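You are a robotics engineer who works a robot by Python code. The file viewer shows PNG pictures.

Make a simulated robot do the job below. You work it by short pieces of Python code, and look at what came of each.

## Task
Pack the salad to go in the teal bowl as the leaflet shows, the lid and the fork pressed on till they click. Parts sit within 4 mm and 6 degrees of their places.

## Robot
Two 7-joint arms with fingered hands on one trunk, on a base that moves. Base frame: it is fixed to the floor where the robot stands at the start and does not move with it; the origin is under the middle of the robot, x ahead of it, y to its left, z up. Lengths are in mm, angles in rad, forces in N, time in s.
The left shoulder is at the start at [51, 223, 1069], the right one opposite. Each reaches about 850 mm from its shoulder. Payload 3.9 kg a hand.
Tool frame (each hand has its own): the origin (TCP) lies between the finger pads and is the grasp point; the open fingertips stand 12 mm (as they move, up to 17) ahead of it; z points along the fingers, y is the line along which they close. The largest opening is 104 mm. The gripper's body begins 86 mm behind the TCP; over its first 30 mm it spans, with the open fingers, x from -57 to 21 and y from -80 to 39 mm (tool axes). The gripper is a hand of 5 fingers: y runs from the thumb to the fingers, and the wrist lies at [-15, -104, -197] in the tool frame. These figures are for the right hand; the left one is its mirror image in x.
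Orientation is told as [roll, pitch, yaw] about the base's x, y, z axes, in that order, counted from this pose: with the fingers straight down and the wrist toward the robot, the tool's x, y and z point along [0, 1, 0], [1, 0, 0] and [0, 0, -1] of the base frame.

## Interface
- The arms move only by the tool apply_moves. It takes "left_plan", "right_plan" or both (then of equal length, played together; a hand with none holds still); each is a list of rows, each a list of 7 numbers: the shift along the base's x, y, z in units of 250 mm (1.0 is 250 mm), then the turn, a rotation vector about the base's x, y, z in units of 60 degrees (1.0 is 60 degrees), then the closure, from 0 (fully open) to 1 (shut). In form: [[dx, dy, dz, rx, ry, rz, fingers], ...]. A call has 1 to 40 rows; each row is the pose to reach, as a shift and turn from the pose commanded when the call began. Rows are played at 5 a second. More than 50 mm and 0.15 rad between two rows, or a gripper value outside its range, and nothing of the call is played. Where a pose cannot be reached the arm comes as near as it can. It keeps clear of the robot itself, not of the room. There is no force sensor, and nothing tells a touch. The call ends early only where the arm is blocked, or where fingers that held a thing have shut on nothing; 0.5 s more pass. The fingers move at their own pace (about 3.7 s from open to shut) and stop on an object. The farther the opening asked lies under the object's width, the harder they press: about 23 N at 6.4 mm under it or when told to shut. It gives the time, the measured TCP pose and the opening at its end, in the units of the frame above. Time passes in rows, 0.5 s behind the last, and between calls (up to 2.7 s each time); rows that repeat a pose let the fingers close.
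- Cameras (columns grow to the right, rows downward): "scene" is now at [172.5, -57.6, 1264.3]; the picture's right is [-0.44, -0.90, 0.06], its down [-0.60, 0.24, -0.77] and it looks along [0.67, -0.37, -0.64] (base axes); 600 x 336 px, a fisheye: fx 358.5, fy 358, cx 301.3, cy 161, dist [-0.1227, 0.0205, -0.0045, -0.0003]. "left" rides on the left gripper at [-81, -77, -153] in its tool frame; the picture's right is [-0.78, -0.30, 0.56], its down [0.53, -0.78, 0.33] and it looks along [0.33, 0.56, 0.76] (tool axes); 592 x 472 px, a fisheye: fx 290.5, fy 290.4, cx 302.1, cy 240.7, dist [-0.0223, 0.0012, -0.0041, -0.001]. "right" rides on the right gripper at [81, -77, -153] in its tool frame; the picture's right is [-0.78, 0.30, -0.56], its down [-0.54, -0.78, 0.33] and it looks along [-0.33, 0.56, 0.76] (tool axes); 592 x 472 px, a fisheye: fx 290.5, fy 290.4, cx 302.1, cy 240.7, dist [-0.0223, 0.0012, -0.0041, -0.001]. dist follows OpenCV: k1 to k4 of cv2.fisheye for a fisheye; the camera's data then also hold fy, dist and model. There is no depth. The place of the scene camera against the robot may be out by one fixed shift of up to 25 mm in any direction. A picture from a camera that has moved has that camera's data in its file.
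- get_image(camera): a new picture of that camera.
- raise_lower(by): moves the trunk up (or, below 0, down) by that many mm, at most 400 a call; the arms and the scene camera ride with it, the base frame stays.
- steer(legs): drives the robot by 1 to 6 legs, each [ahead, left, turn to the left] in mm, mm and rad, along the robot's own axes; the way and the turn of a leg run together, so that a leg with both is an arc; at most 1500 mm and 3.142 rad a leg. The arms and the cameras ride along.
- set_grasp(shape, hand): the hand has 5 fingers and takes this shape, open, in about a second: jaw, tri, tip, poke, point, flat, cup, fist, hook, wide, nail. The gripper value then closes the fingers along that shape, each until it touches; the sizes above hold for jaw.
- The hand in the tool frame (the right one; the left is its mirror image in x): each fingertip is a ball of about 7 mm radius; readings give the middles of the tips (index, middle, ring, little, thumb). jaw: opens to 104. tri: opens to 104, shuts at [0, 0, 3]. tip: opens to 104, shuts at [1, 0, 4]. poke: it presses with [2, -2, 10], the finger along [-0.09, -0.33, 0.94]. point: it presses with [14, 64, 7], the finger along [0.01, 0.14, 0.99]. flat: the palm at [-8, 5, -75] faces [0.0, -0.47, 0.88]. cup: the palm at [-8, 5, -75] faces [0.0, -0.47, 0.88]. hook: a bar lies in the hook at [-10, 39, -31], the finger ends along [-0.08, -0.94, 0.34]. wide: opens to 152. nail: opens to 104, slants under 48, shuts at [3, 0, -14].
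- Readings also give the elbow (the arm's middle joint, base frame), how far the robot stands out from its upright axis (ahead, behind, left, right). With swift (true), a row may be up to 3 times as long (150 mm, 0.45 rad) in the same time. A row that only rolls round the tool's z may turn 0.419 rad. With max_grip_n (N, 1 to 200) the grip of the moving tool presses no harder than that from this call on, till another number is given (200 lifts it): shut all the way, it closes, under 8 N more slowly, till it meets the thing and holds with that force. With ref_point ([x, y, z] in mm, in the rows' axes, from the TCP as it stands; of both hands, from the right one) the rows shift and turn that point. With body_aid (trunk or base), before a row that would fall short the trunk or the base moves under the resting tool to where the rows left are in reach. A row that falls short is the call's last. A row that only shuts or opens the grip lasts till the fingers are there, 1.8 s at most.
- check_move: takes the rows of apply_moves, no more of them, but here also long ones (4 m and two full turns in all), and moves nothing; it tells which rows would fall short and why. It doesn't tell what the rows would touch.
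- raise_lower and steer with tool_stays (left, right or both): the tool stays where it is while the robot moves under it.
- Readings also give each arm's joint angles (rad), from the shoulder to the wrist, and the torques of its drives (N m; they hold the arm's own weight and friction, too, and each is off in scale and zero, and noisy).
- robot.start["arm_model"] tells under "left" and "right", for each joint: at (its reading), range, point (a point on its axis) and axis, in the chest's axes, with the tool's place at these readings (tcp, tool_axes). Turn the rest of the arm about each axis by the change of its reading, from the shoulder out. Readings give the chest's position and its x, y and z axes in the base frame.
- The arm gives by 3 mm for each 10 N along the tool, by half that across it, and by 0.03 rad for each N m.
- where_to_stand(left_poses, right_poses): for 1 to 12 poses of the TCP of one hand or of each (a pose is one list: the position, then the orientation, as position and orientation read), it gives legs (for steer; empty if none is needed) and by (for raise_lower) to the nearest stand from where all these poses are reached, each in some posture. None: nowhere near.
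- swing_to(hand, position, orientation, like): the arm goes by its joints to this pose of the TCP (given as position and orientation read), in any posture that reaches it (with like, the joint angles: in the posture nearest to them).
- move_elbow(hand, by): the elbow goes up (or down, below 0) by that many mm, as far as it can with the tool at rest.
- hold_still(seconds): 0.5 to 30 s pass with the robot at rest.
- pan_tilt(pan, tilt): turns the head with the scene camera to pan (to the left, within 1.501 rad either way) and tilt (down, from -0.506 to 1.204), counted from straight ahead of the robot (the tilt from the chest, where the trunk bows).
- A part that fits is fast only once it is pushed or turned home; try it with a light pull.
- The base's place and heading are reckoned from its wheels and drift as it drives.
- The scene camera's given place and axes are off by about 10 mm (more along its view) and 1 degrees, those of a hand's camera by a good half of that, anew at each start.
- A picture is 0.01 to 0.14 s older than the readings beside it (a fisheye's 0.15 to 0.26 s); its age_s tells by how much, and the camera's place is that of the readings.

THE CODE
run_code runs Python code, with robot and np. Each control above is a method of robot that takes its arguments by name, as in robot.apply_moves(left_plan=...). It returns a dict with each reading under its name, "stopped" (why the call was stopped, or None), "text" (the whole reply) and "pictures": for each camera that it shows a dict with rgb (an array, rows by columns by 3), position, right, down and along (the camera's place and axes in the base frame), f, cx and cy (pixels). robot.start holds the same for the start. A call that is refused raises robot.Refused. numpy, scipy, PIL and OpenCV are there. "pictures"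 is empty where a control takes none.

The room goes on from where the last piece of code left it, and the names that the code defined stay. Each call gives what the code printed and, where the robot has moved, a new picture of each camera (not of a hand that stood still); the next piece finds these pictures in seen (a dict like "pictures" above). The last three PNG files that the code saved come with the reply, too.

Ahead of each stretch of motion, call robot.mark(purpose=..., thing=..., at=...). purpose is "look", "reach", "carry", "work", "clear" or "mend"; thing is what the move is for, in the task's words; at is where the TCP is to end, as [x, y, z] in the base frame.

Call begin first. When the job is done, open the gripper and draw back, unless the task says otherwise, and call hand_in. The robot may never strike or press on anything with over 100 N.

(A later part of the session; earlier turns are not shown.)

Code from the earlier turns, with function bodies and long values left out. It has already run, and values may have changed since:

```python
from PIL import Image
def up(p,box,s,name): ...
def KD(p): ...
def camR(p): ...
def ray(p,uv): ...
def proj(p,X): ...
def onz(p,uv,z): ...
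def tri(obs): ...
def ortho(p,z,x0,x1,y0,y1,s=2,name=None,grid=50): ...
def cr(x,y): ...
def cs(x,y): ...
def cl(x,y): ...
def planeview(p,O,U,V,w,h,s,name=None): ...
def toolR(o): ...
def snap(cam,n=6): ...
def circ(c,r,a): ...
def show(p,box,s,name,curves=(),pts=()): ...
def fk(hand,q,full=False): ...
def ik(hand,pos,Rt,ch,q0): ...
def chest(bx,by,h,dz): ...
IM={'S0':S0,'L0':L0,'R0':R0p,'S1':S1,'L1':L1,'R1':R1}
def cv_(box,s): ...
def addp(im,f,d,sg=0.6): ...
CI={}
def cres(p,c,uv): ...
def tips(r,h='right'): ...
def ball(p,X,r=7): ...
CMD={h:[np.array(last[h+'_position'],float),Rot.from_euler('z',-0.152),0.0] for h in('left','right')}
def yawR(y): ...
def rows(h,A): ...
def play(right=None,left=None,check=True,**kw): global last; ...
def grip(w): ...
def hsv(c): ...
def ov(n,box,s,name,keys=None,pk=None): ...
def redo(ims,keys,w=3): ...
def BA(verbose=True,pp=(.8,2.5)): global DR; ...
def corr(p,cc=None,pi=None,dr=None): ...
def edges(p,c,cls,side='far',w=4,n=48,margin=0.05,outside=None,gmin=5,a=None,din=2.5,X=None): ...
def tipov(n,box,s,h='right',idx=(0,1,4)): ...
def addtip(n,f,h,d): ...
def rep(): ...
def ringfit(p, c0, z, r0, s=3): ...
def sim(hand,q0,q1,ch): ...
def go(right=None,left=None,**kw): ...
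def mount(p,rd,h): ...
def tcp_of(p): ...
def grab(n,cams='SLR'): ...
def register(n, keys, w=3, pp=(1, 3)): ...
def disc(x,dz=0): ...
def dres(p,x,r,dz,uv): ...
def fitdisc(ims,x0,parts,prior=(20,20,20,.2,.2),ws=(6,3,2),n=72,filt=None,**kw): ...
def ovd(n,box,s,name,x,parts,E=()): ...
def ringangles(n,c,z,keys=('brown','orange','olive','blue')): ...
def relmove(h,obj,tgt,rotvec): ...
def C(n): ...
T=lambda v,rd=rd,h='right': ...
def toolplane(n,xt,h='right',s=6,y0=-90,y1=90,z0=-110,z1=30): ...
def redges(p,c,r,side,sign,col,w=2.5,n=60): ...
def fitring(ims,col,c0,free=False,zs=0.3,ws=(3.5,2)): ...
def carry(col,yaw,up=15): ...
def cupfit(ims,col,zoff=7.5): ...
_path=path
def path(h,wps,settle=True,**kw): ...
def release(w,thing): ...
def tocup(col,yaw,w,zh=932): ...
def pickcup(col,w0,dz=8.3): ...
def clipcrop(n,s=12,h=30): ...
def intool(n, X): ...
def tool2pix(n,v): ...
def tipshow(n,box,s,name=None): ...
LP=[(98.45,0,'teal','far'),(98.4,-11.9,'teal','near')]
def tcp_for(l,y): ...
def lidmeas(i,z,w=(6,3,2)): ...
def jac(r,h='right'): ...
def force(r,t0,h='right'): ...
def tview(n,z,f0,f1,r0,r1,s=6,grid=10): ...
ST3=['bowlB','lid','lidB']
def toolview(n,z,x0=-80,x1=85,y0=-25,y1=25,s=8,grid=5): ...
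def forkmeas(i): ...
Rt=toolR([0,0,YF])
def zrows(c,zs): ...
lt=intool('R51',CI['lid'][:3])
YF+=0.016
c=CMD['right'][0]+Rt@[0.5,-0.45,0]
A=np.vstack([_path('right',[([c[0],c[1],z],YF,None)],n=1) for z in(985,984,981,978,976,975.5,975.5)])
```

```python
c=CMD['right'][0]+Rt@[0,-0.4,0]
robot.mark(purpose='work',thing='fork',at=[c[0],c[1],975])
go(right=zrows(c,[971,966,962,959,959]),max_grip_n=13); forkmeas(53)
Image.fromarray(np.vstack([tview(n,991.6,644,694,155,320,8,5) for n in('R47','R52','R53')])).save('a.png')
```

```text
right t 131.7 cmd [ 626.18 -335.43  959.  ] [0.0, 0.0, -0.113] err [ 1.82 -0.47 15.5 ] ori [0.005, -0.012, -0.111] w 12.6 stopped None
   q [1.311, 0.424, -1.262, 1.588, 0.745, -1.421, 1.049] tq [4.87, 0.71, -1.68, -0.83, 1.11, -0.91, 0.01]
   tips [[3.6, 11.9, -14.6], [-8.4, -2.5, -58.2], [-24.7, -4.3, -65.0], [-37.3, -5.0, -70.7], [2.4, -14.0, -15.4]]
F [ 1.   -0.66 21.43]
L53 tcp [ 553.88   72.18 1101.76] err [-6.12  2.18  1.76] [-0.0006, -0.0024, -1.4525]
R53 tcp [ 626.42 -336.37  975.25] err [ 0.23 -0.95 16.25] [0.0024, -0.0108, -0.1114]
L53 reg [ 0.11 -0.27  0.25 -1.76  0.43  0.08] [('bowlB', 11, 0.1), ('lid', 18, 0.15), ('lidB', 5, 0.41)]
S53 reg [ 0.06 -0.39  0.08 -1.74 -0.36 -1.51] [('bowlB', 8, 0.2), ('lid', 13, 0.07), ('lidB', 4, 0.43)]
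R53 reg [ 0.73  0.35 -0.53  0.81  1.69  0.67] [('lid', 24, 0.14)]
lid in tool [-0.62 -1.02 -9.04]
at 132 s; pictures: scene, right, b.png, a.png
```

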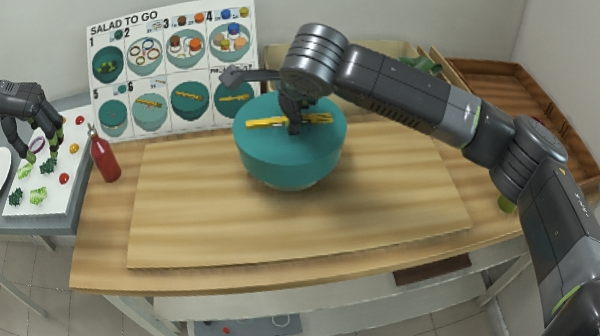

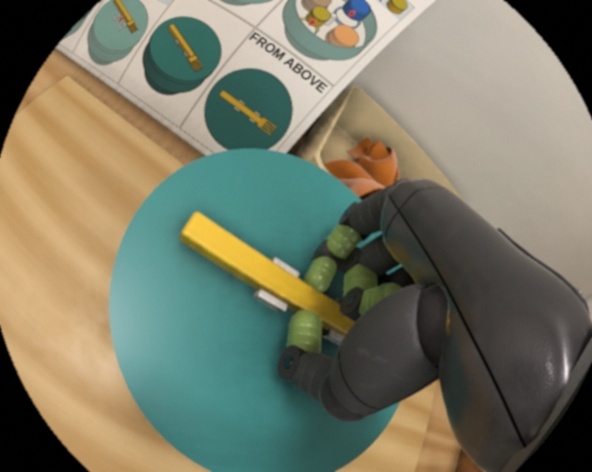

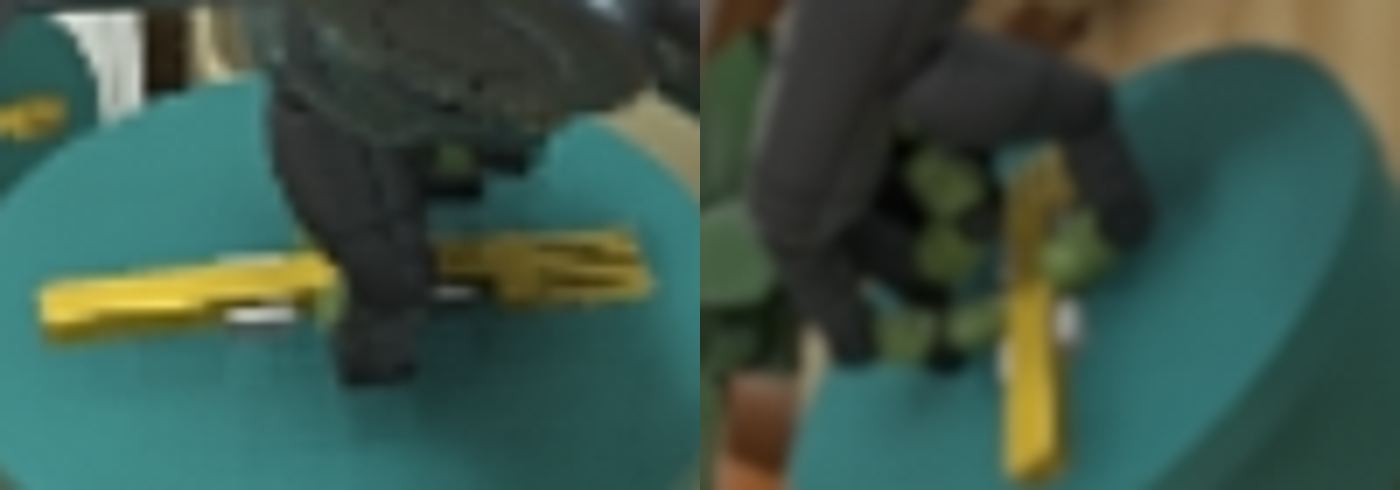

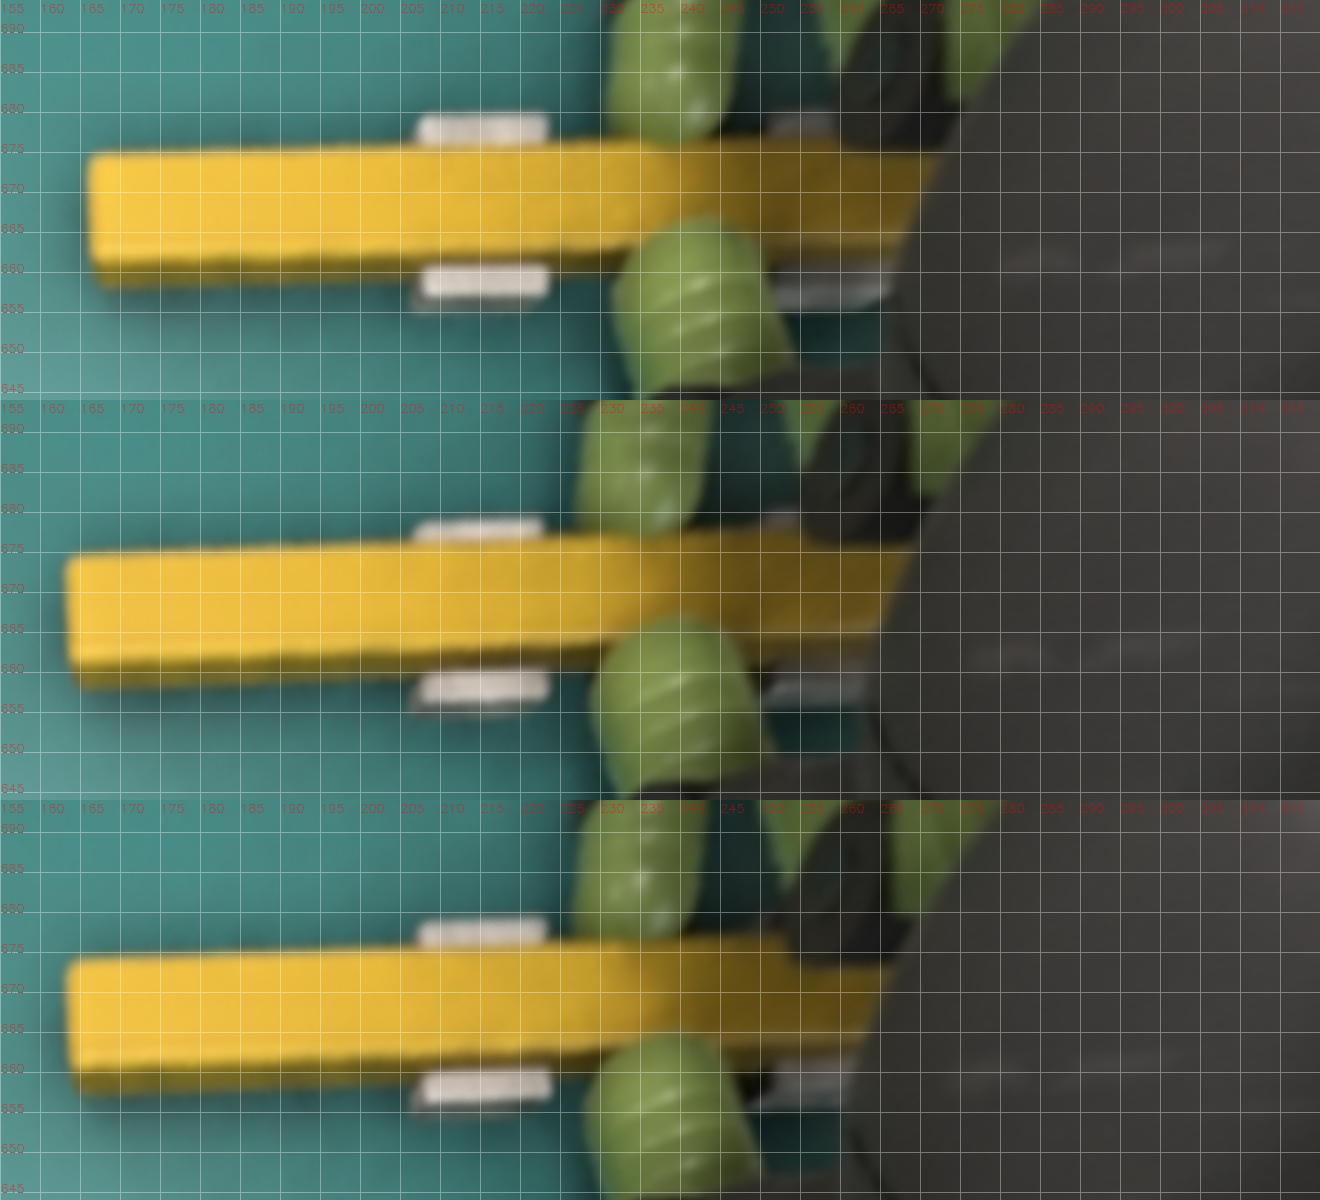

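```python
c=CMD['right'][0].copy()
robot.mark(purpose='work',thing='fork, light pull',at=[c[0],c[1],978])
go(right=zrows(c,[965,971,975,977,978,978]),max_grip_n=10); forkmeas(54)
Image.fromarray(np.vstack([tview(n,991.6,644,694,155,320,8,5) for n in('R52','R53','R54')])).save('a.png')
```

```text
right t 133.1 cmd [ 626.18 -335.43  978.  ] [0.0, 0.0, -0.113] err [ 1.32  0.13 -0.9 ] ori [-0.004, 0.004, -0.108] w 8.6 stopped None
   q [1.335, 0.426, -1.276, 1.592, 0.775, -1.435, 1.051] tq [19.7, 0.36, 6.24, 1.03, -0.41, 0.49, 0.24]
   tips [[3.7, 11.2, -11.8], [-8.4, -2.5, -58.2], [-24.7, -4.3, -65.0], [-37.3, -5.0, -70.7], [2.6, -14.3, -16.2]]
F [ 2.18 -0.5  -1.84]
L54 tcp [ 556.27   72.56 1100.7 ] err [-3.73  2.56  0.7 ] [-0.0026, -0.0025, -1.451]
R54 tcp [ 626.97 -335.52  977.14] err [ 0.79 -0.09 -0.86] [-0.0035, 0.0073, -0.1091]
L54 reg [-0.05 -0.29  0.34 -2.14  0.83 -0.63] [('bowlB', 11, 0.12), ('lid', 17, 0.12), ('lidB', 4, 0.26)]
S54 reg [ 0.07 -0.43  0.3  -2.28 -1.42 -1.66] [('bowlB', 8, 0.07), ('lid', 13, 0.1), ('lidB', 4, 0.52)]
R54 reg [ 0.32 -0.97 -0.24 -0.97  1.17 -0.21] [('lid', 25, 0.12)]
lid in tool [ 0.06 -1.39 -6.68]
at 133 s; pictures: scene, right, b.png, a.png
```

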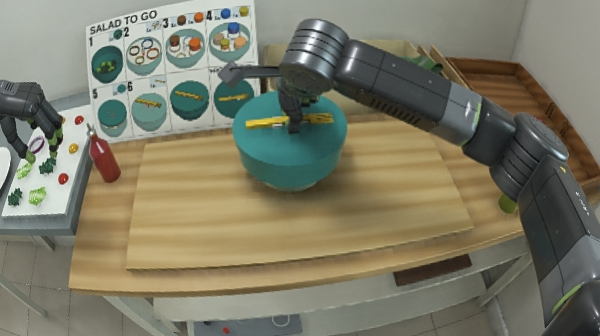

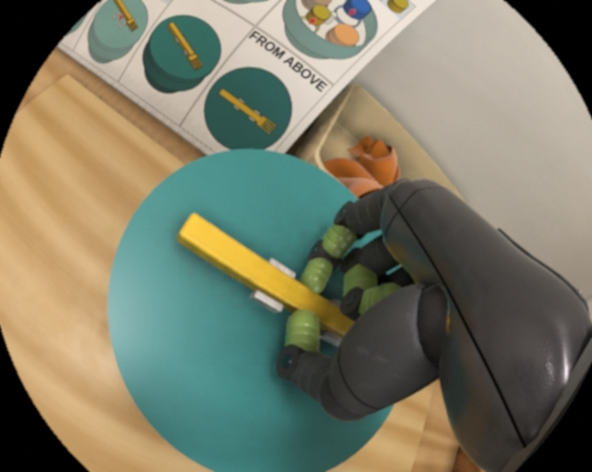

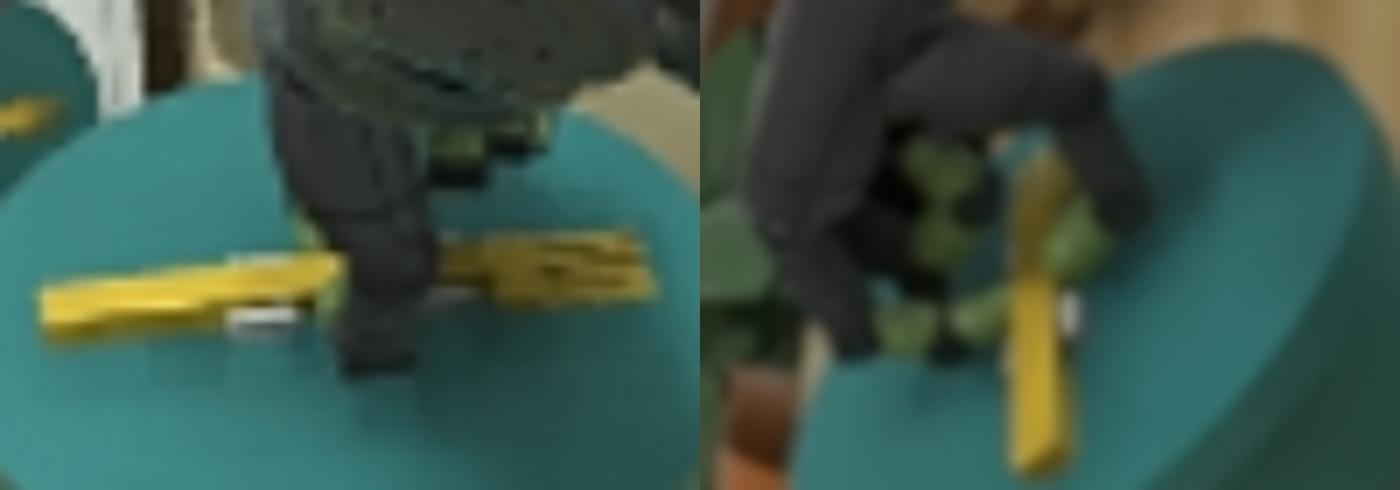

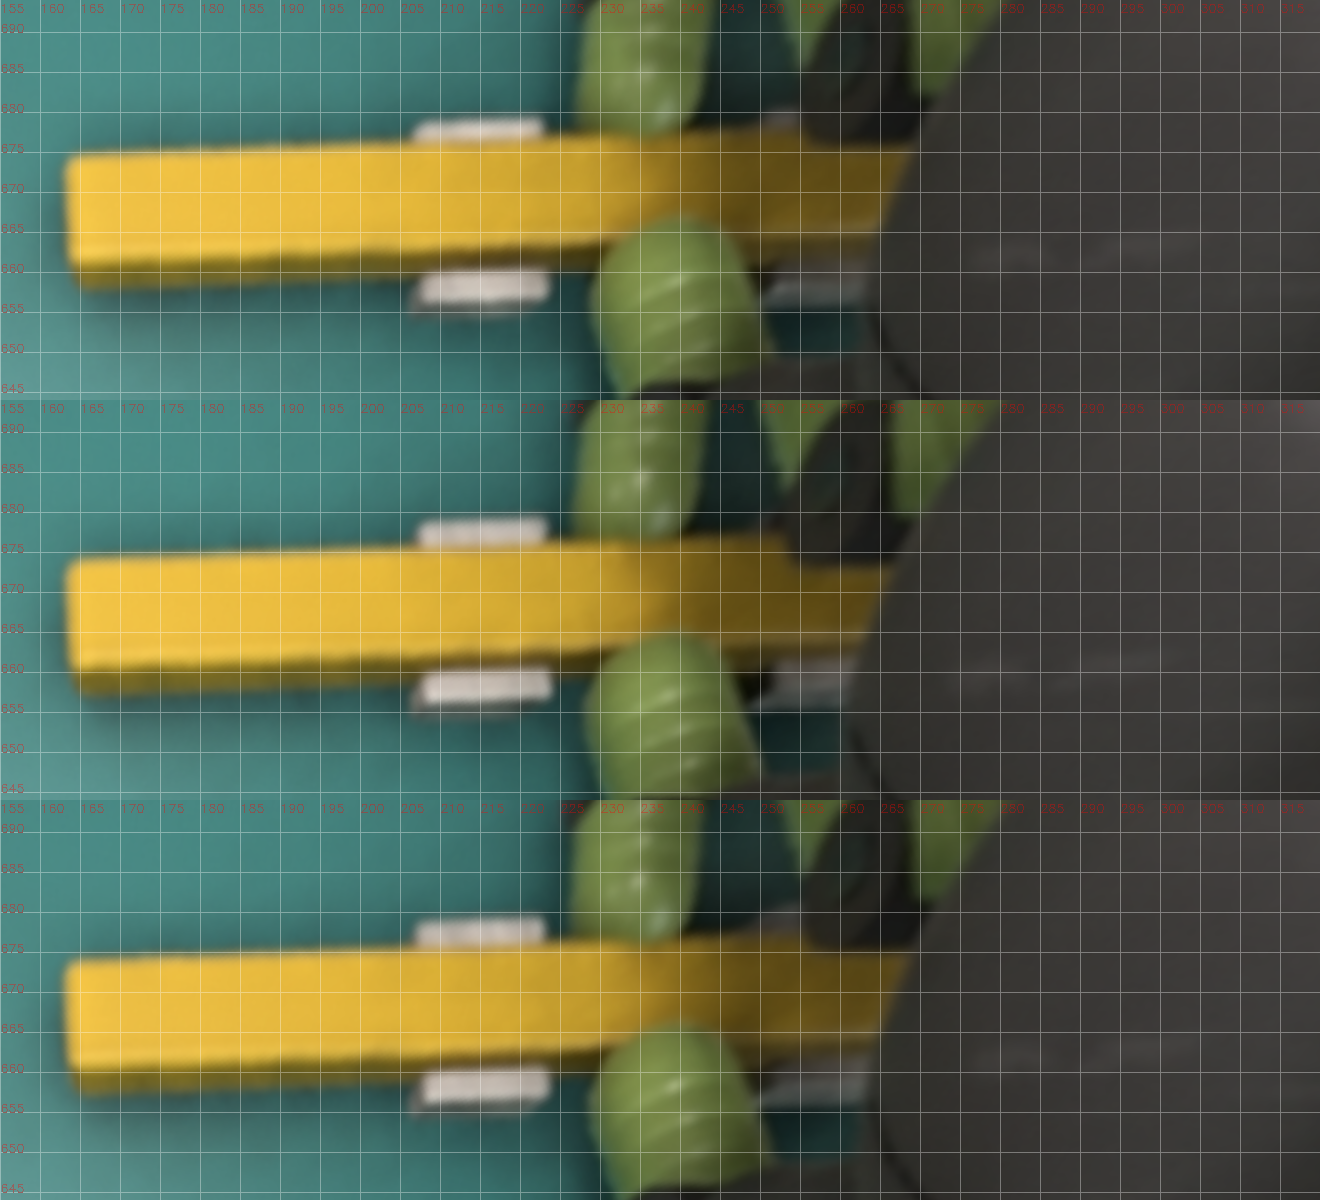

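```python
c=CMD['right'][0]+[0.9,0,0]
go(right=zrows(c,[978.8,978.8])); forkmeas(55)
Image.fromarray(np.vstack([tview(n,991.6,644,694,155,320,8,5) for n in('R52','R54','R55')])).save('a.png')
```

```text
right t 133.9 cmd [ 627.08 -335.43  978.8 ] [0.0, 0.0, -0.113] err [ 0.22 -0.27 -2.9 ] ori [-0.004, 0.004, -0.11] w 8.0 stopped None
   q [1.337, 0.424, -1.274, 1.592, 0.775, -1.436, 1.051] tq [21.19, 0.51, 7.82, 1.05, -1.17, 1.19, 0.3]
   tips [[3.7, 11.2, -11.8], [-8.4, -2.5, -58.2], [-24.7, -4.3, -65.0], [-37.3, -5.0, -70.7], [2.6, -14.3, -16.2]]
F [-1.55 -1.   -4.24]
L55 tcp [ 556.22   72.31 1100.95] err [-3.78  2.31  0.95] [-0.0022, -0.0027, -1.4513]
R55 tcp [ 626.28 -334.37  977.61] err [-0.8   1.05 -1.19] [-0.0022, 0.0051, -0.1109]
L55 reg [-0.22 -0.48  0.18 -1.47  0.62 -1.6 ] [('bowlB', 10, 0.07), ('lid', 17, 0.1), ('lidB', 4, 0.23)]
S55 reg [-0.09 -0.49  0.05 -2.12  0.09 -2.06] [('bowlB', 8, 0.05), ('lid', 15, 0.09), ('lidB', 4, 0.3)]
R55 reg [ 1.06 -1.83 -0.07 -2.02 -0.86 -0.08] [('lid', 26, 0.12)]
lid in tool [-0.13 -1.67 -5.86]
at 134 s; pictures: scene, b.png, a.png
```

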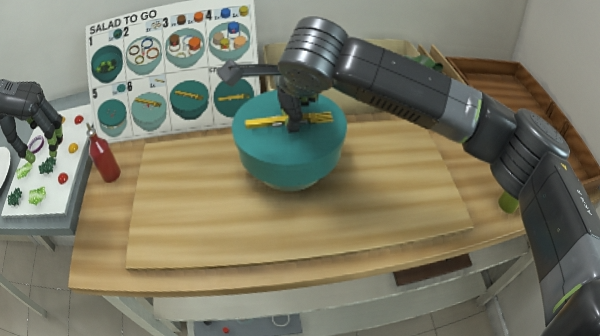

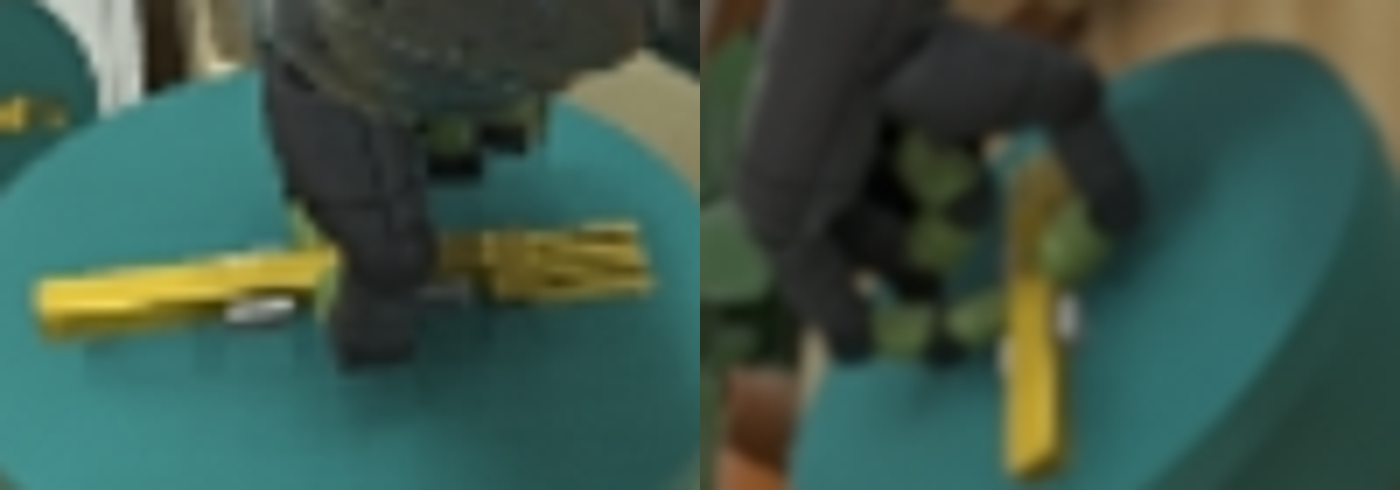

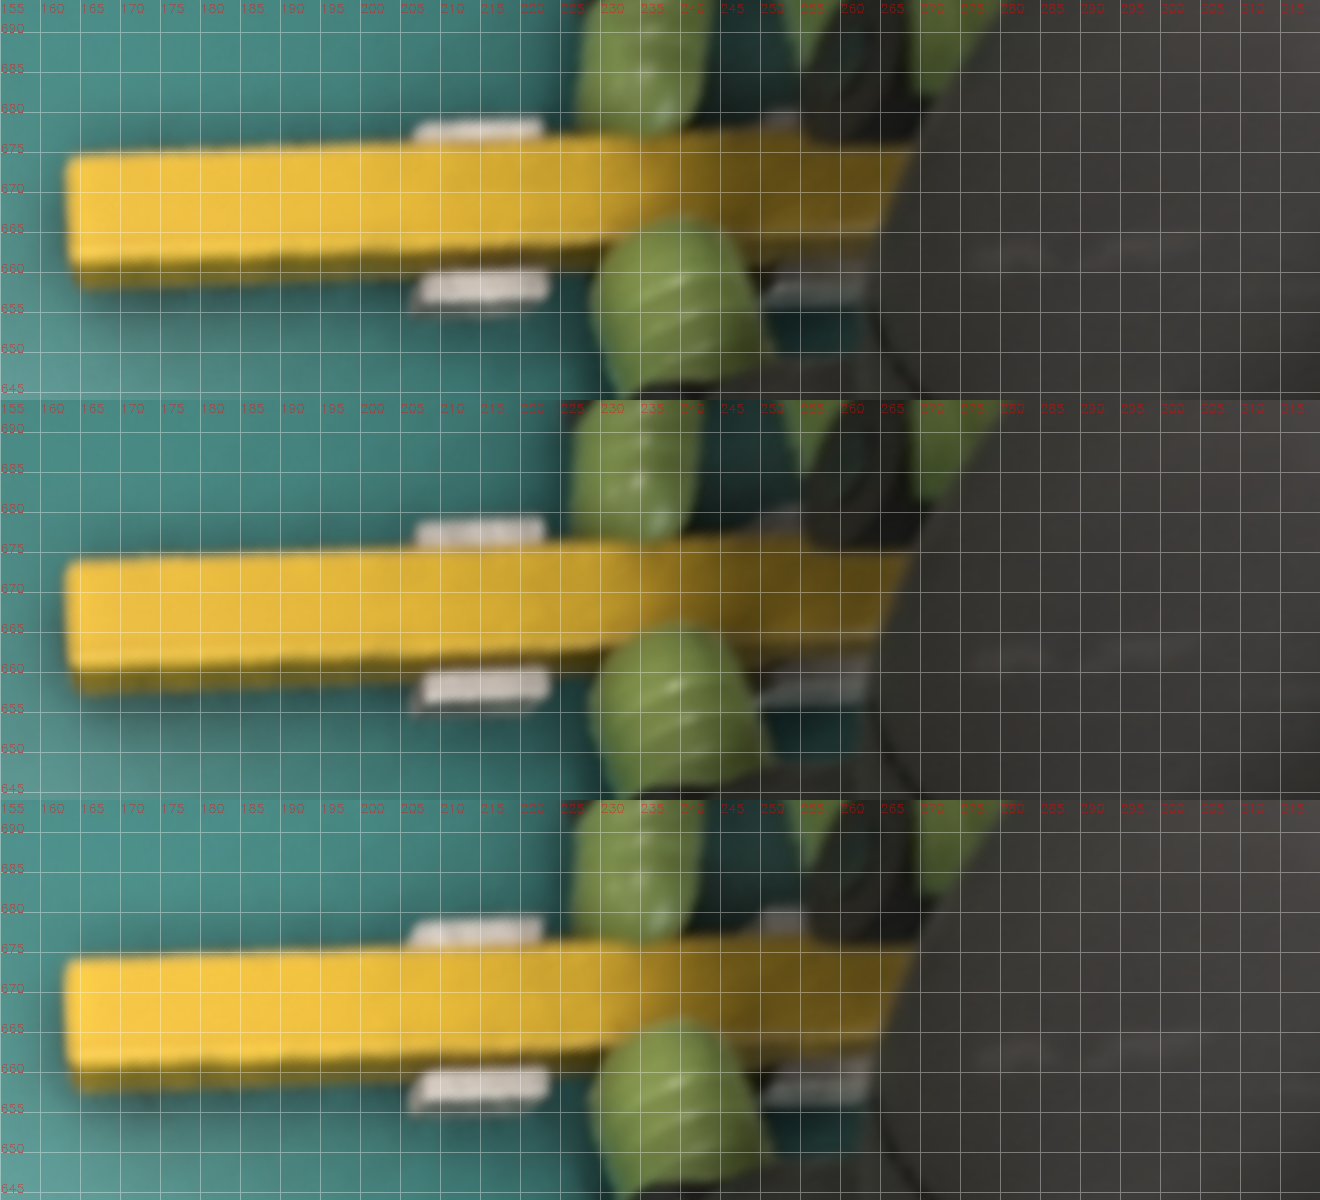

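```python
c=CMD['right'][0]+[-0.4,0,0]; end=[520,-480,1120]
robot.mark(purpose='clear',thing='fork',at=end)
A=zrows(c,[976.6]); B=A.copy(); B[:,6]=grip(30)
go(right=np.vstack([A,B]))
grab(56,'R'); register('R56',ST3,w=6)
go(right=path('right',[([c[0],c[1],1040],None,None),(end,0.1,0.0)],v=32,blend=25))
grab(57,'SLR')
for n in('L57','S57','R57'): register(n,ST3,w=6)
x,E=fitdisc(['R57','S57','L57'],np.r_[CI['lid'][:3],0,0],LP,ws=(3,2))
Image.fromarray(np.vstack([tview(n,991.6,644,694,155,320,8,5) for n in('R55','R56','R57')])).save('a.png')
Image.fromarray(np.vstack([show(IM['S2'],(0,0,600,336),2,None),show(IM['S57'],(0,0,600,336),2,None)])).save('b.png')
```

```text
right t 135.6 cmd [ 626.68 -335.43  976.6 ] [0.0, 0.0, -0.113] err [ 0.72  0.03 -0.7 ] ori [-0.004, 0.004, -0.11] w 30.0 stopped None
   q [1.335, 0.424, -1.274, 1.588, 0.775, -1.435, 1.051] tq [18.41, 0.52, 5.9, 0.13, -0.67, 0.53, 0.18]
   tips [[2.1, 21.8, -13.7], [-8.9, -3.6, -47.9], [-25.0, -7.2, -55.9], [-36.7, -9.0, -63.2], [1.8, -23.3, -14.6]]
R56 tcp [ 626.4  -334.1   977.57] err [-0.29  1.33  0.97] [-0.0018, 0.0051, -0.1107]
R56 reg [ 1.11 -1.82  0.15 -2.59  0.35 -0.04] [('lid', 25, 0.12)]
right t 139.5 cmd [ 520. -480. 1120.] [0.0, 0.0, 0.1] err [0.8 0.2 2.5] ori [-0.004, 0.006, 0.102] w 104.0 stopped None
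   q [1.468, 0.932, -1.0, 1.925, 1.248, -1.538, 0.648] tq [15.1, 0.42, 5.6, -1.2, -0.54, 0.72, 0.22]
   tips [[1.0, 58.3, 2.0], [-8.9, -2.7, -47.3], [-25.2, -7.5, -55.3], [-34.9, -8.9, -61.8], [-0.6, -59.2, 2.5]]
L57 tcp [ 557.47   73.35 1099.66] err [-2.53  3.35 -0.34] [-0.0023, -0.0017, -1.4516]
R57 tcp [ 520.53 -479.25 1120.82] err [0.53 0.75 0.82] [-0.0019, 0.0073, 0.0984]
L57 reg [-0.28 -1.06  0.49 -4.08  0.49 -2.67] [('bowlB', 11, 0.1), ('lid', 26, 0.15), ('lidB', 5, 0.31)]
S57 reg [-0.   -0.45  0.09 -1.94 -0.34 -1.8 ] [('bowlB', 8, 0.09), ('lid', 21, 0.18), ('lidB', 4, 0.46)]
R57 reg [-0.01 -1.1   0.51 -1.59 -0.96 -1.69] [('lid', 28, 0.1), ('lidB', 4, 0.17)]
disc [ 626.47 -336.08  983.75] tilt deg [-0.23  0.47] sd [0.22 0.17 0.2 ] [0.17 0.2 ] [('R57', 43, 0.1), ('R57', 11, 0.37), ('S57', 34, 0.19), ('S57', 7, 0.3), ('L57', 39, 0.12), ('L57', 6, 0.55)]
at 140 s; pictures: scene, right, a.png, b.png
```

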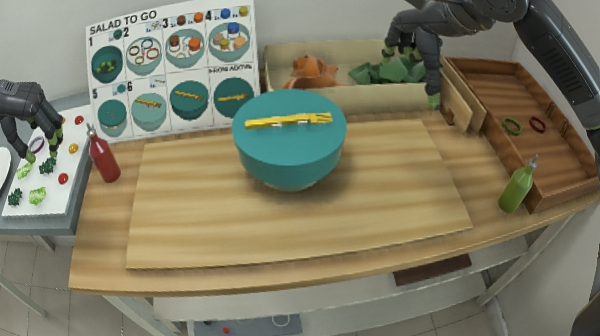

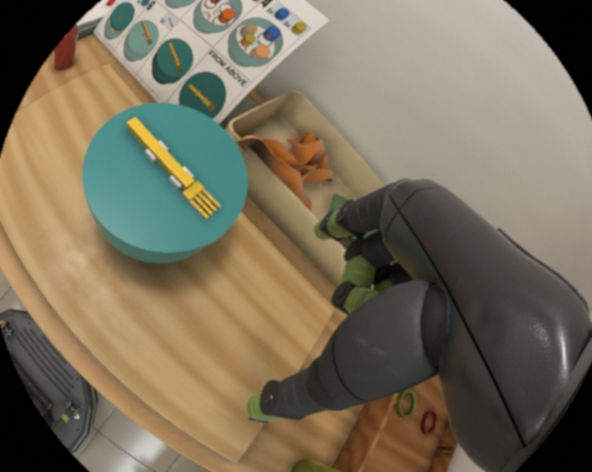

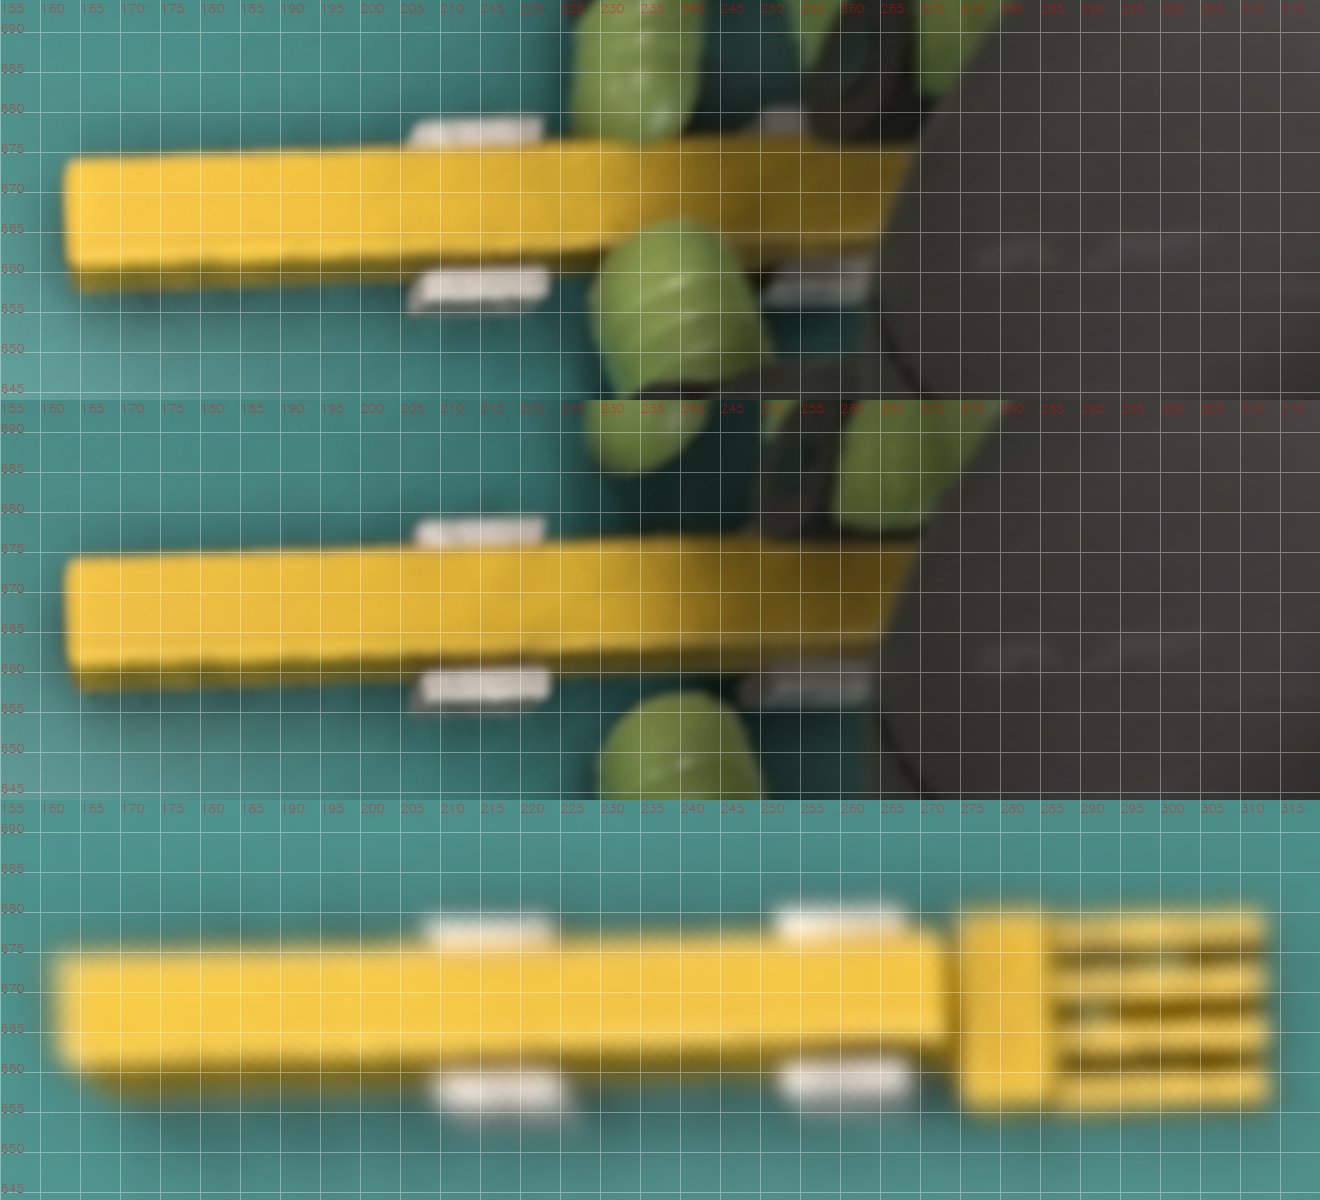

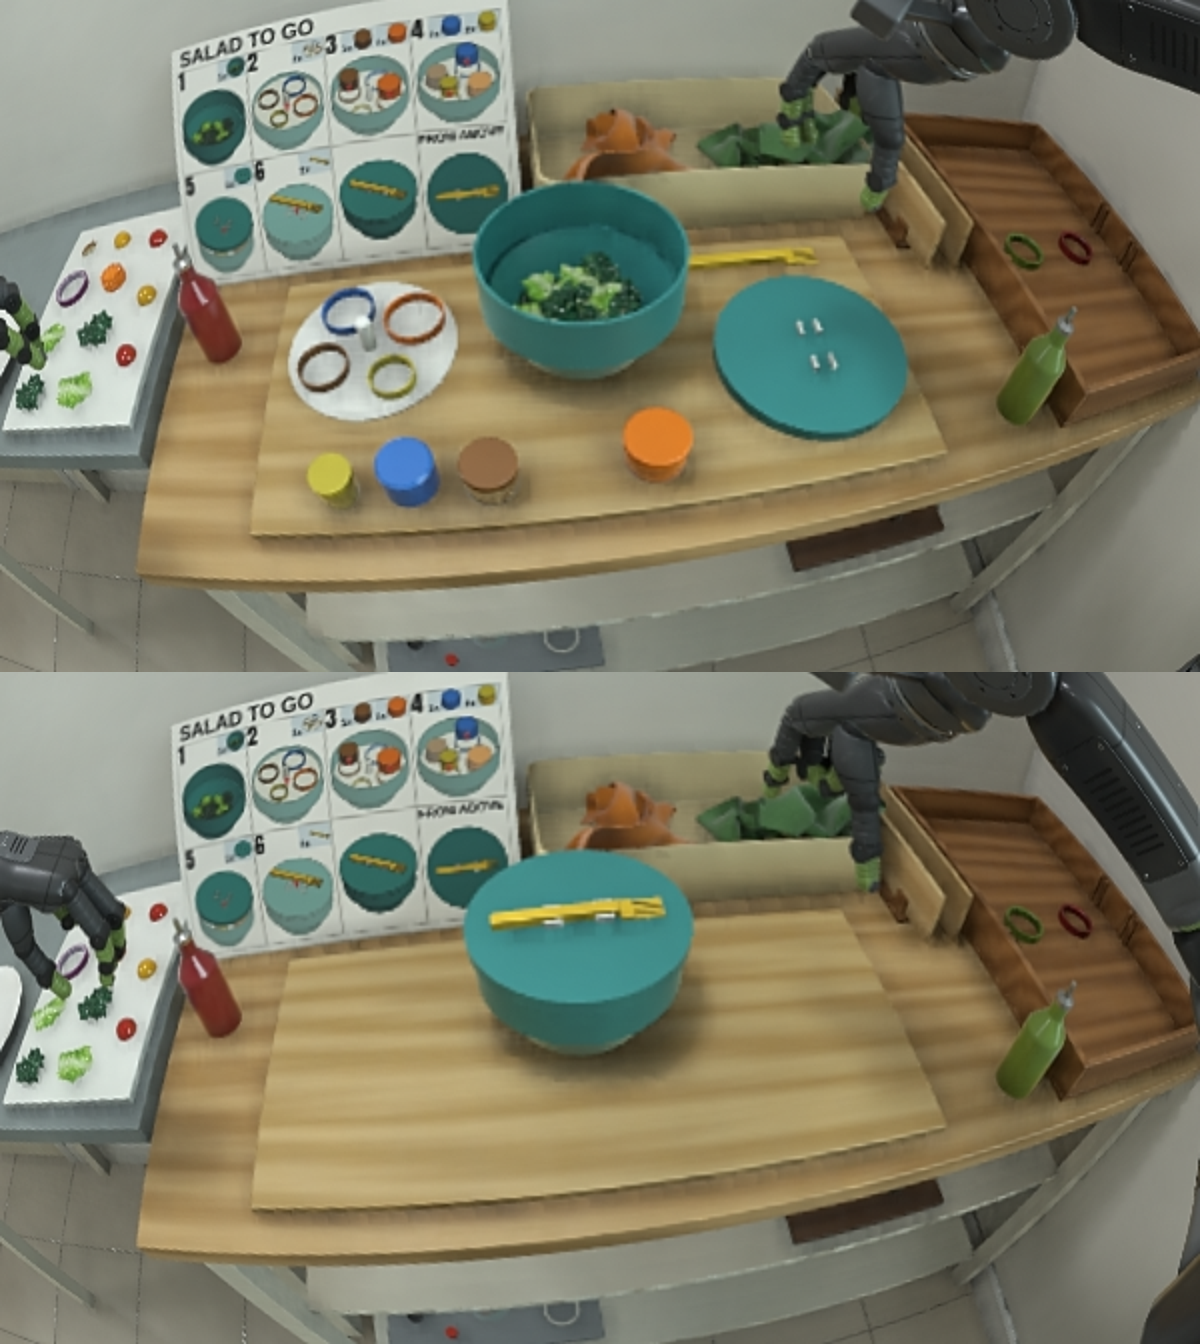

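Request:
hand_in()

```text
Handed in.
```

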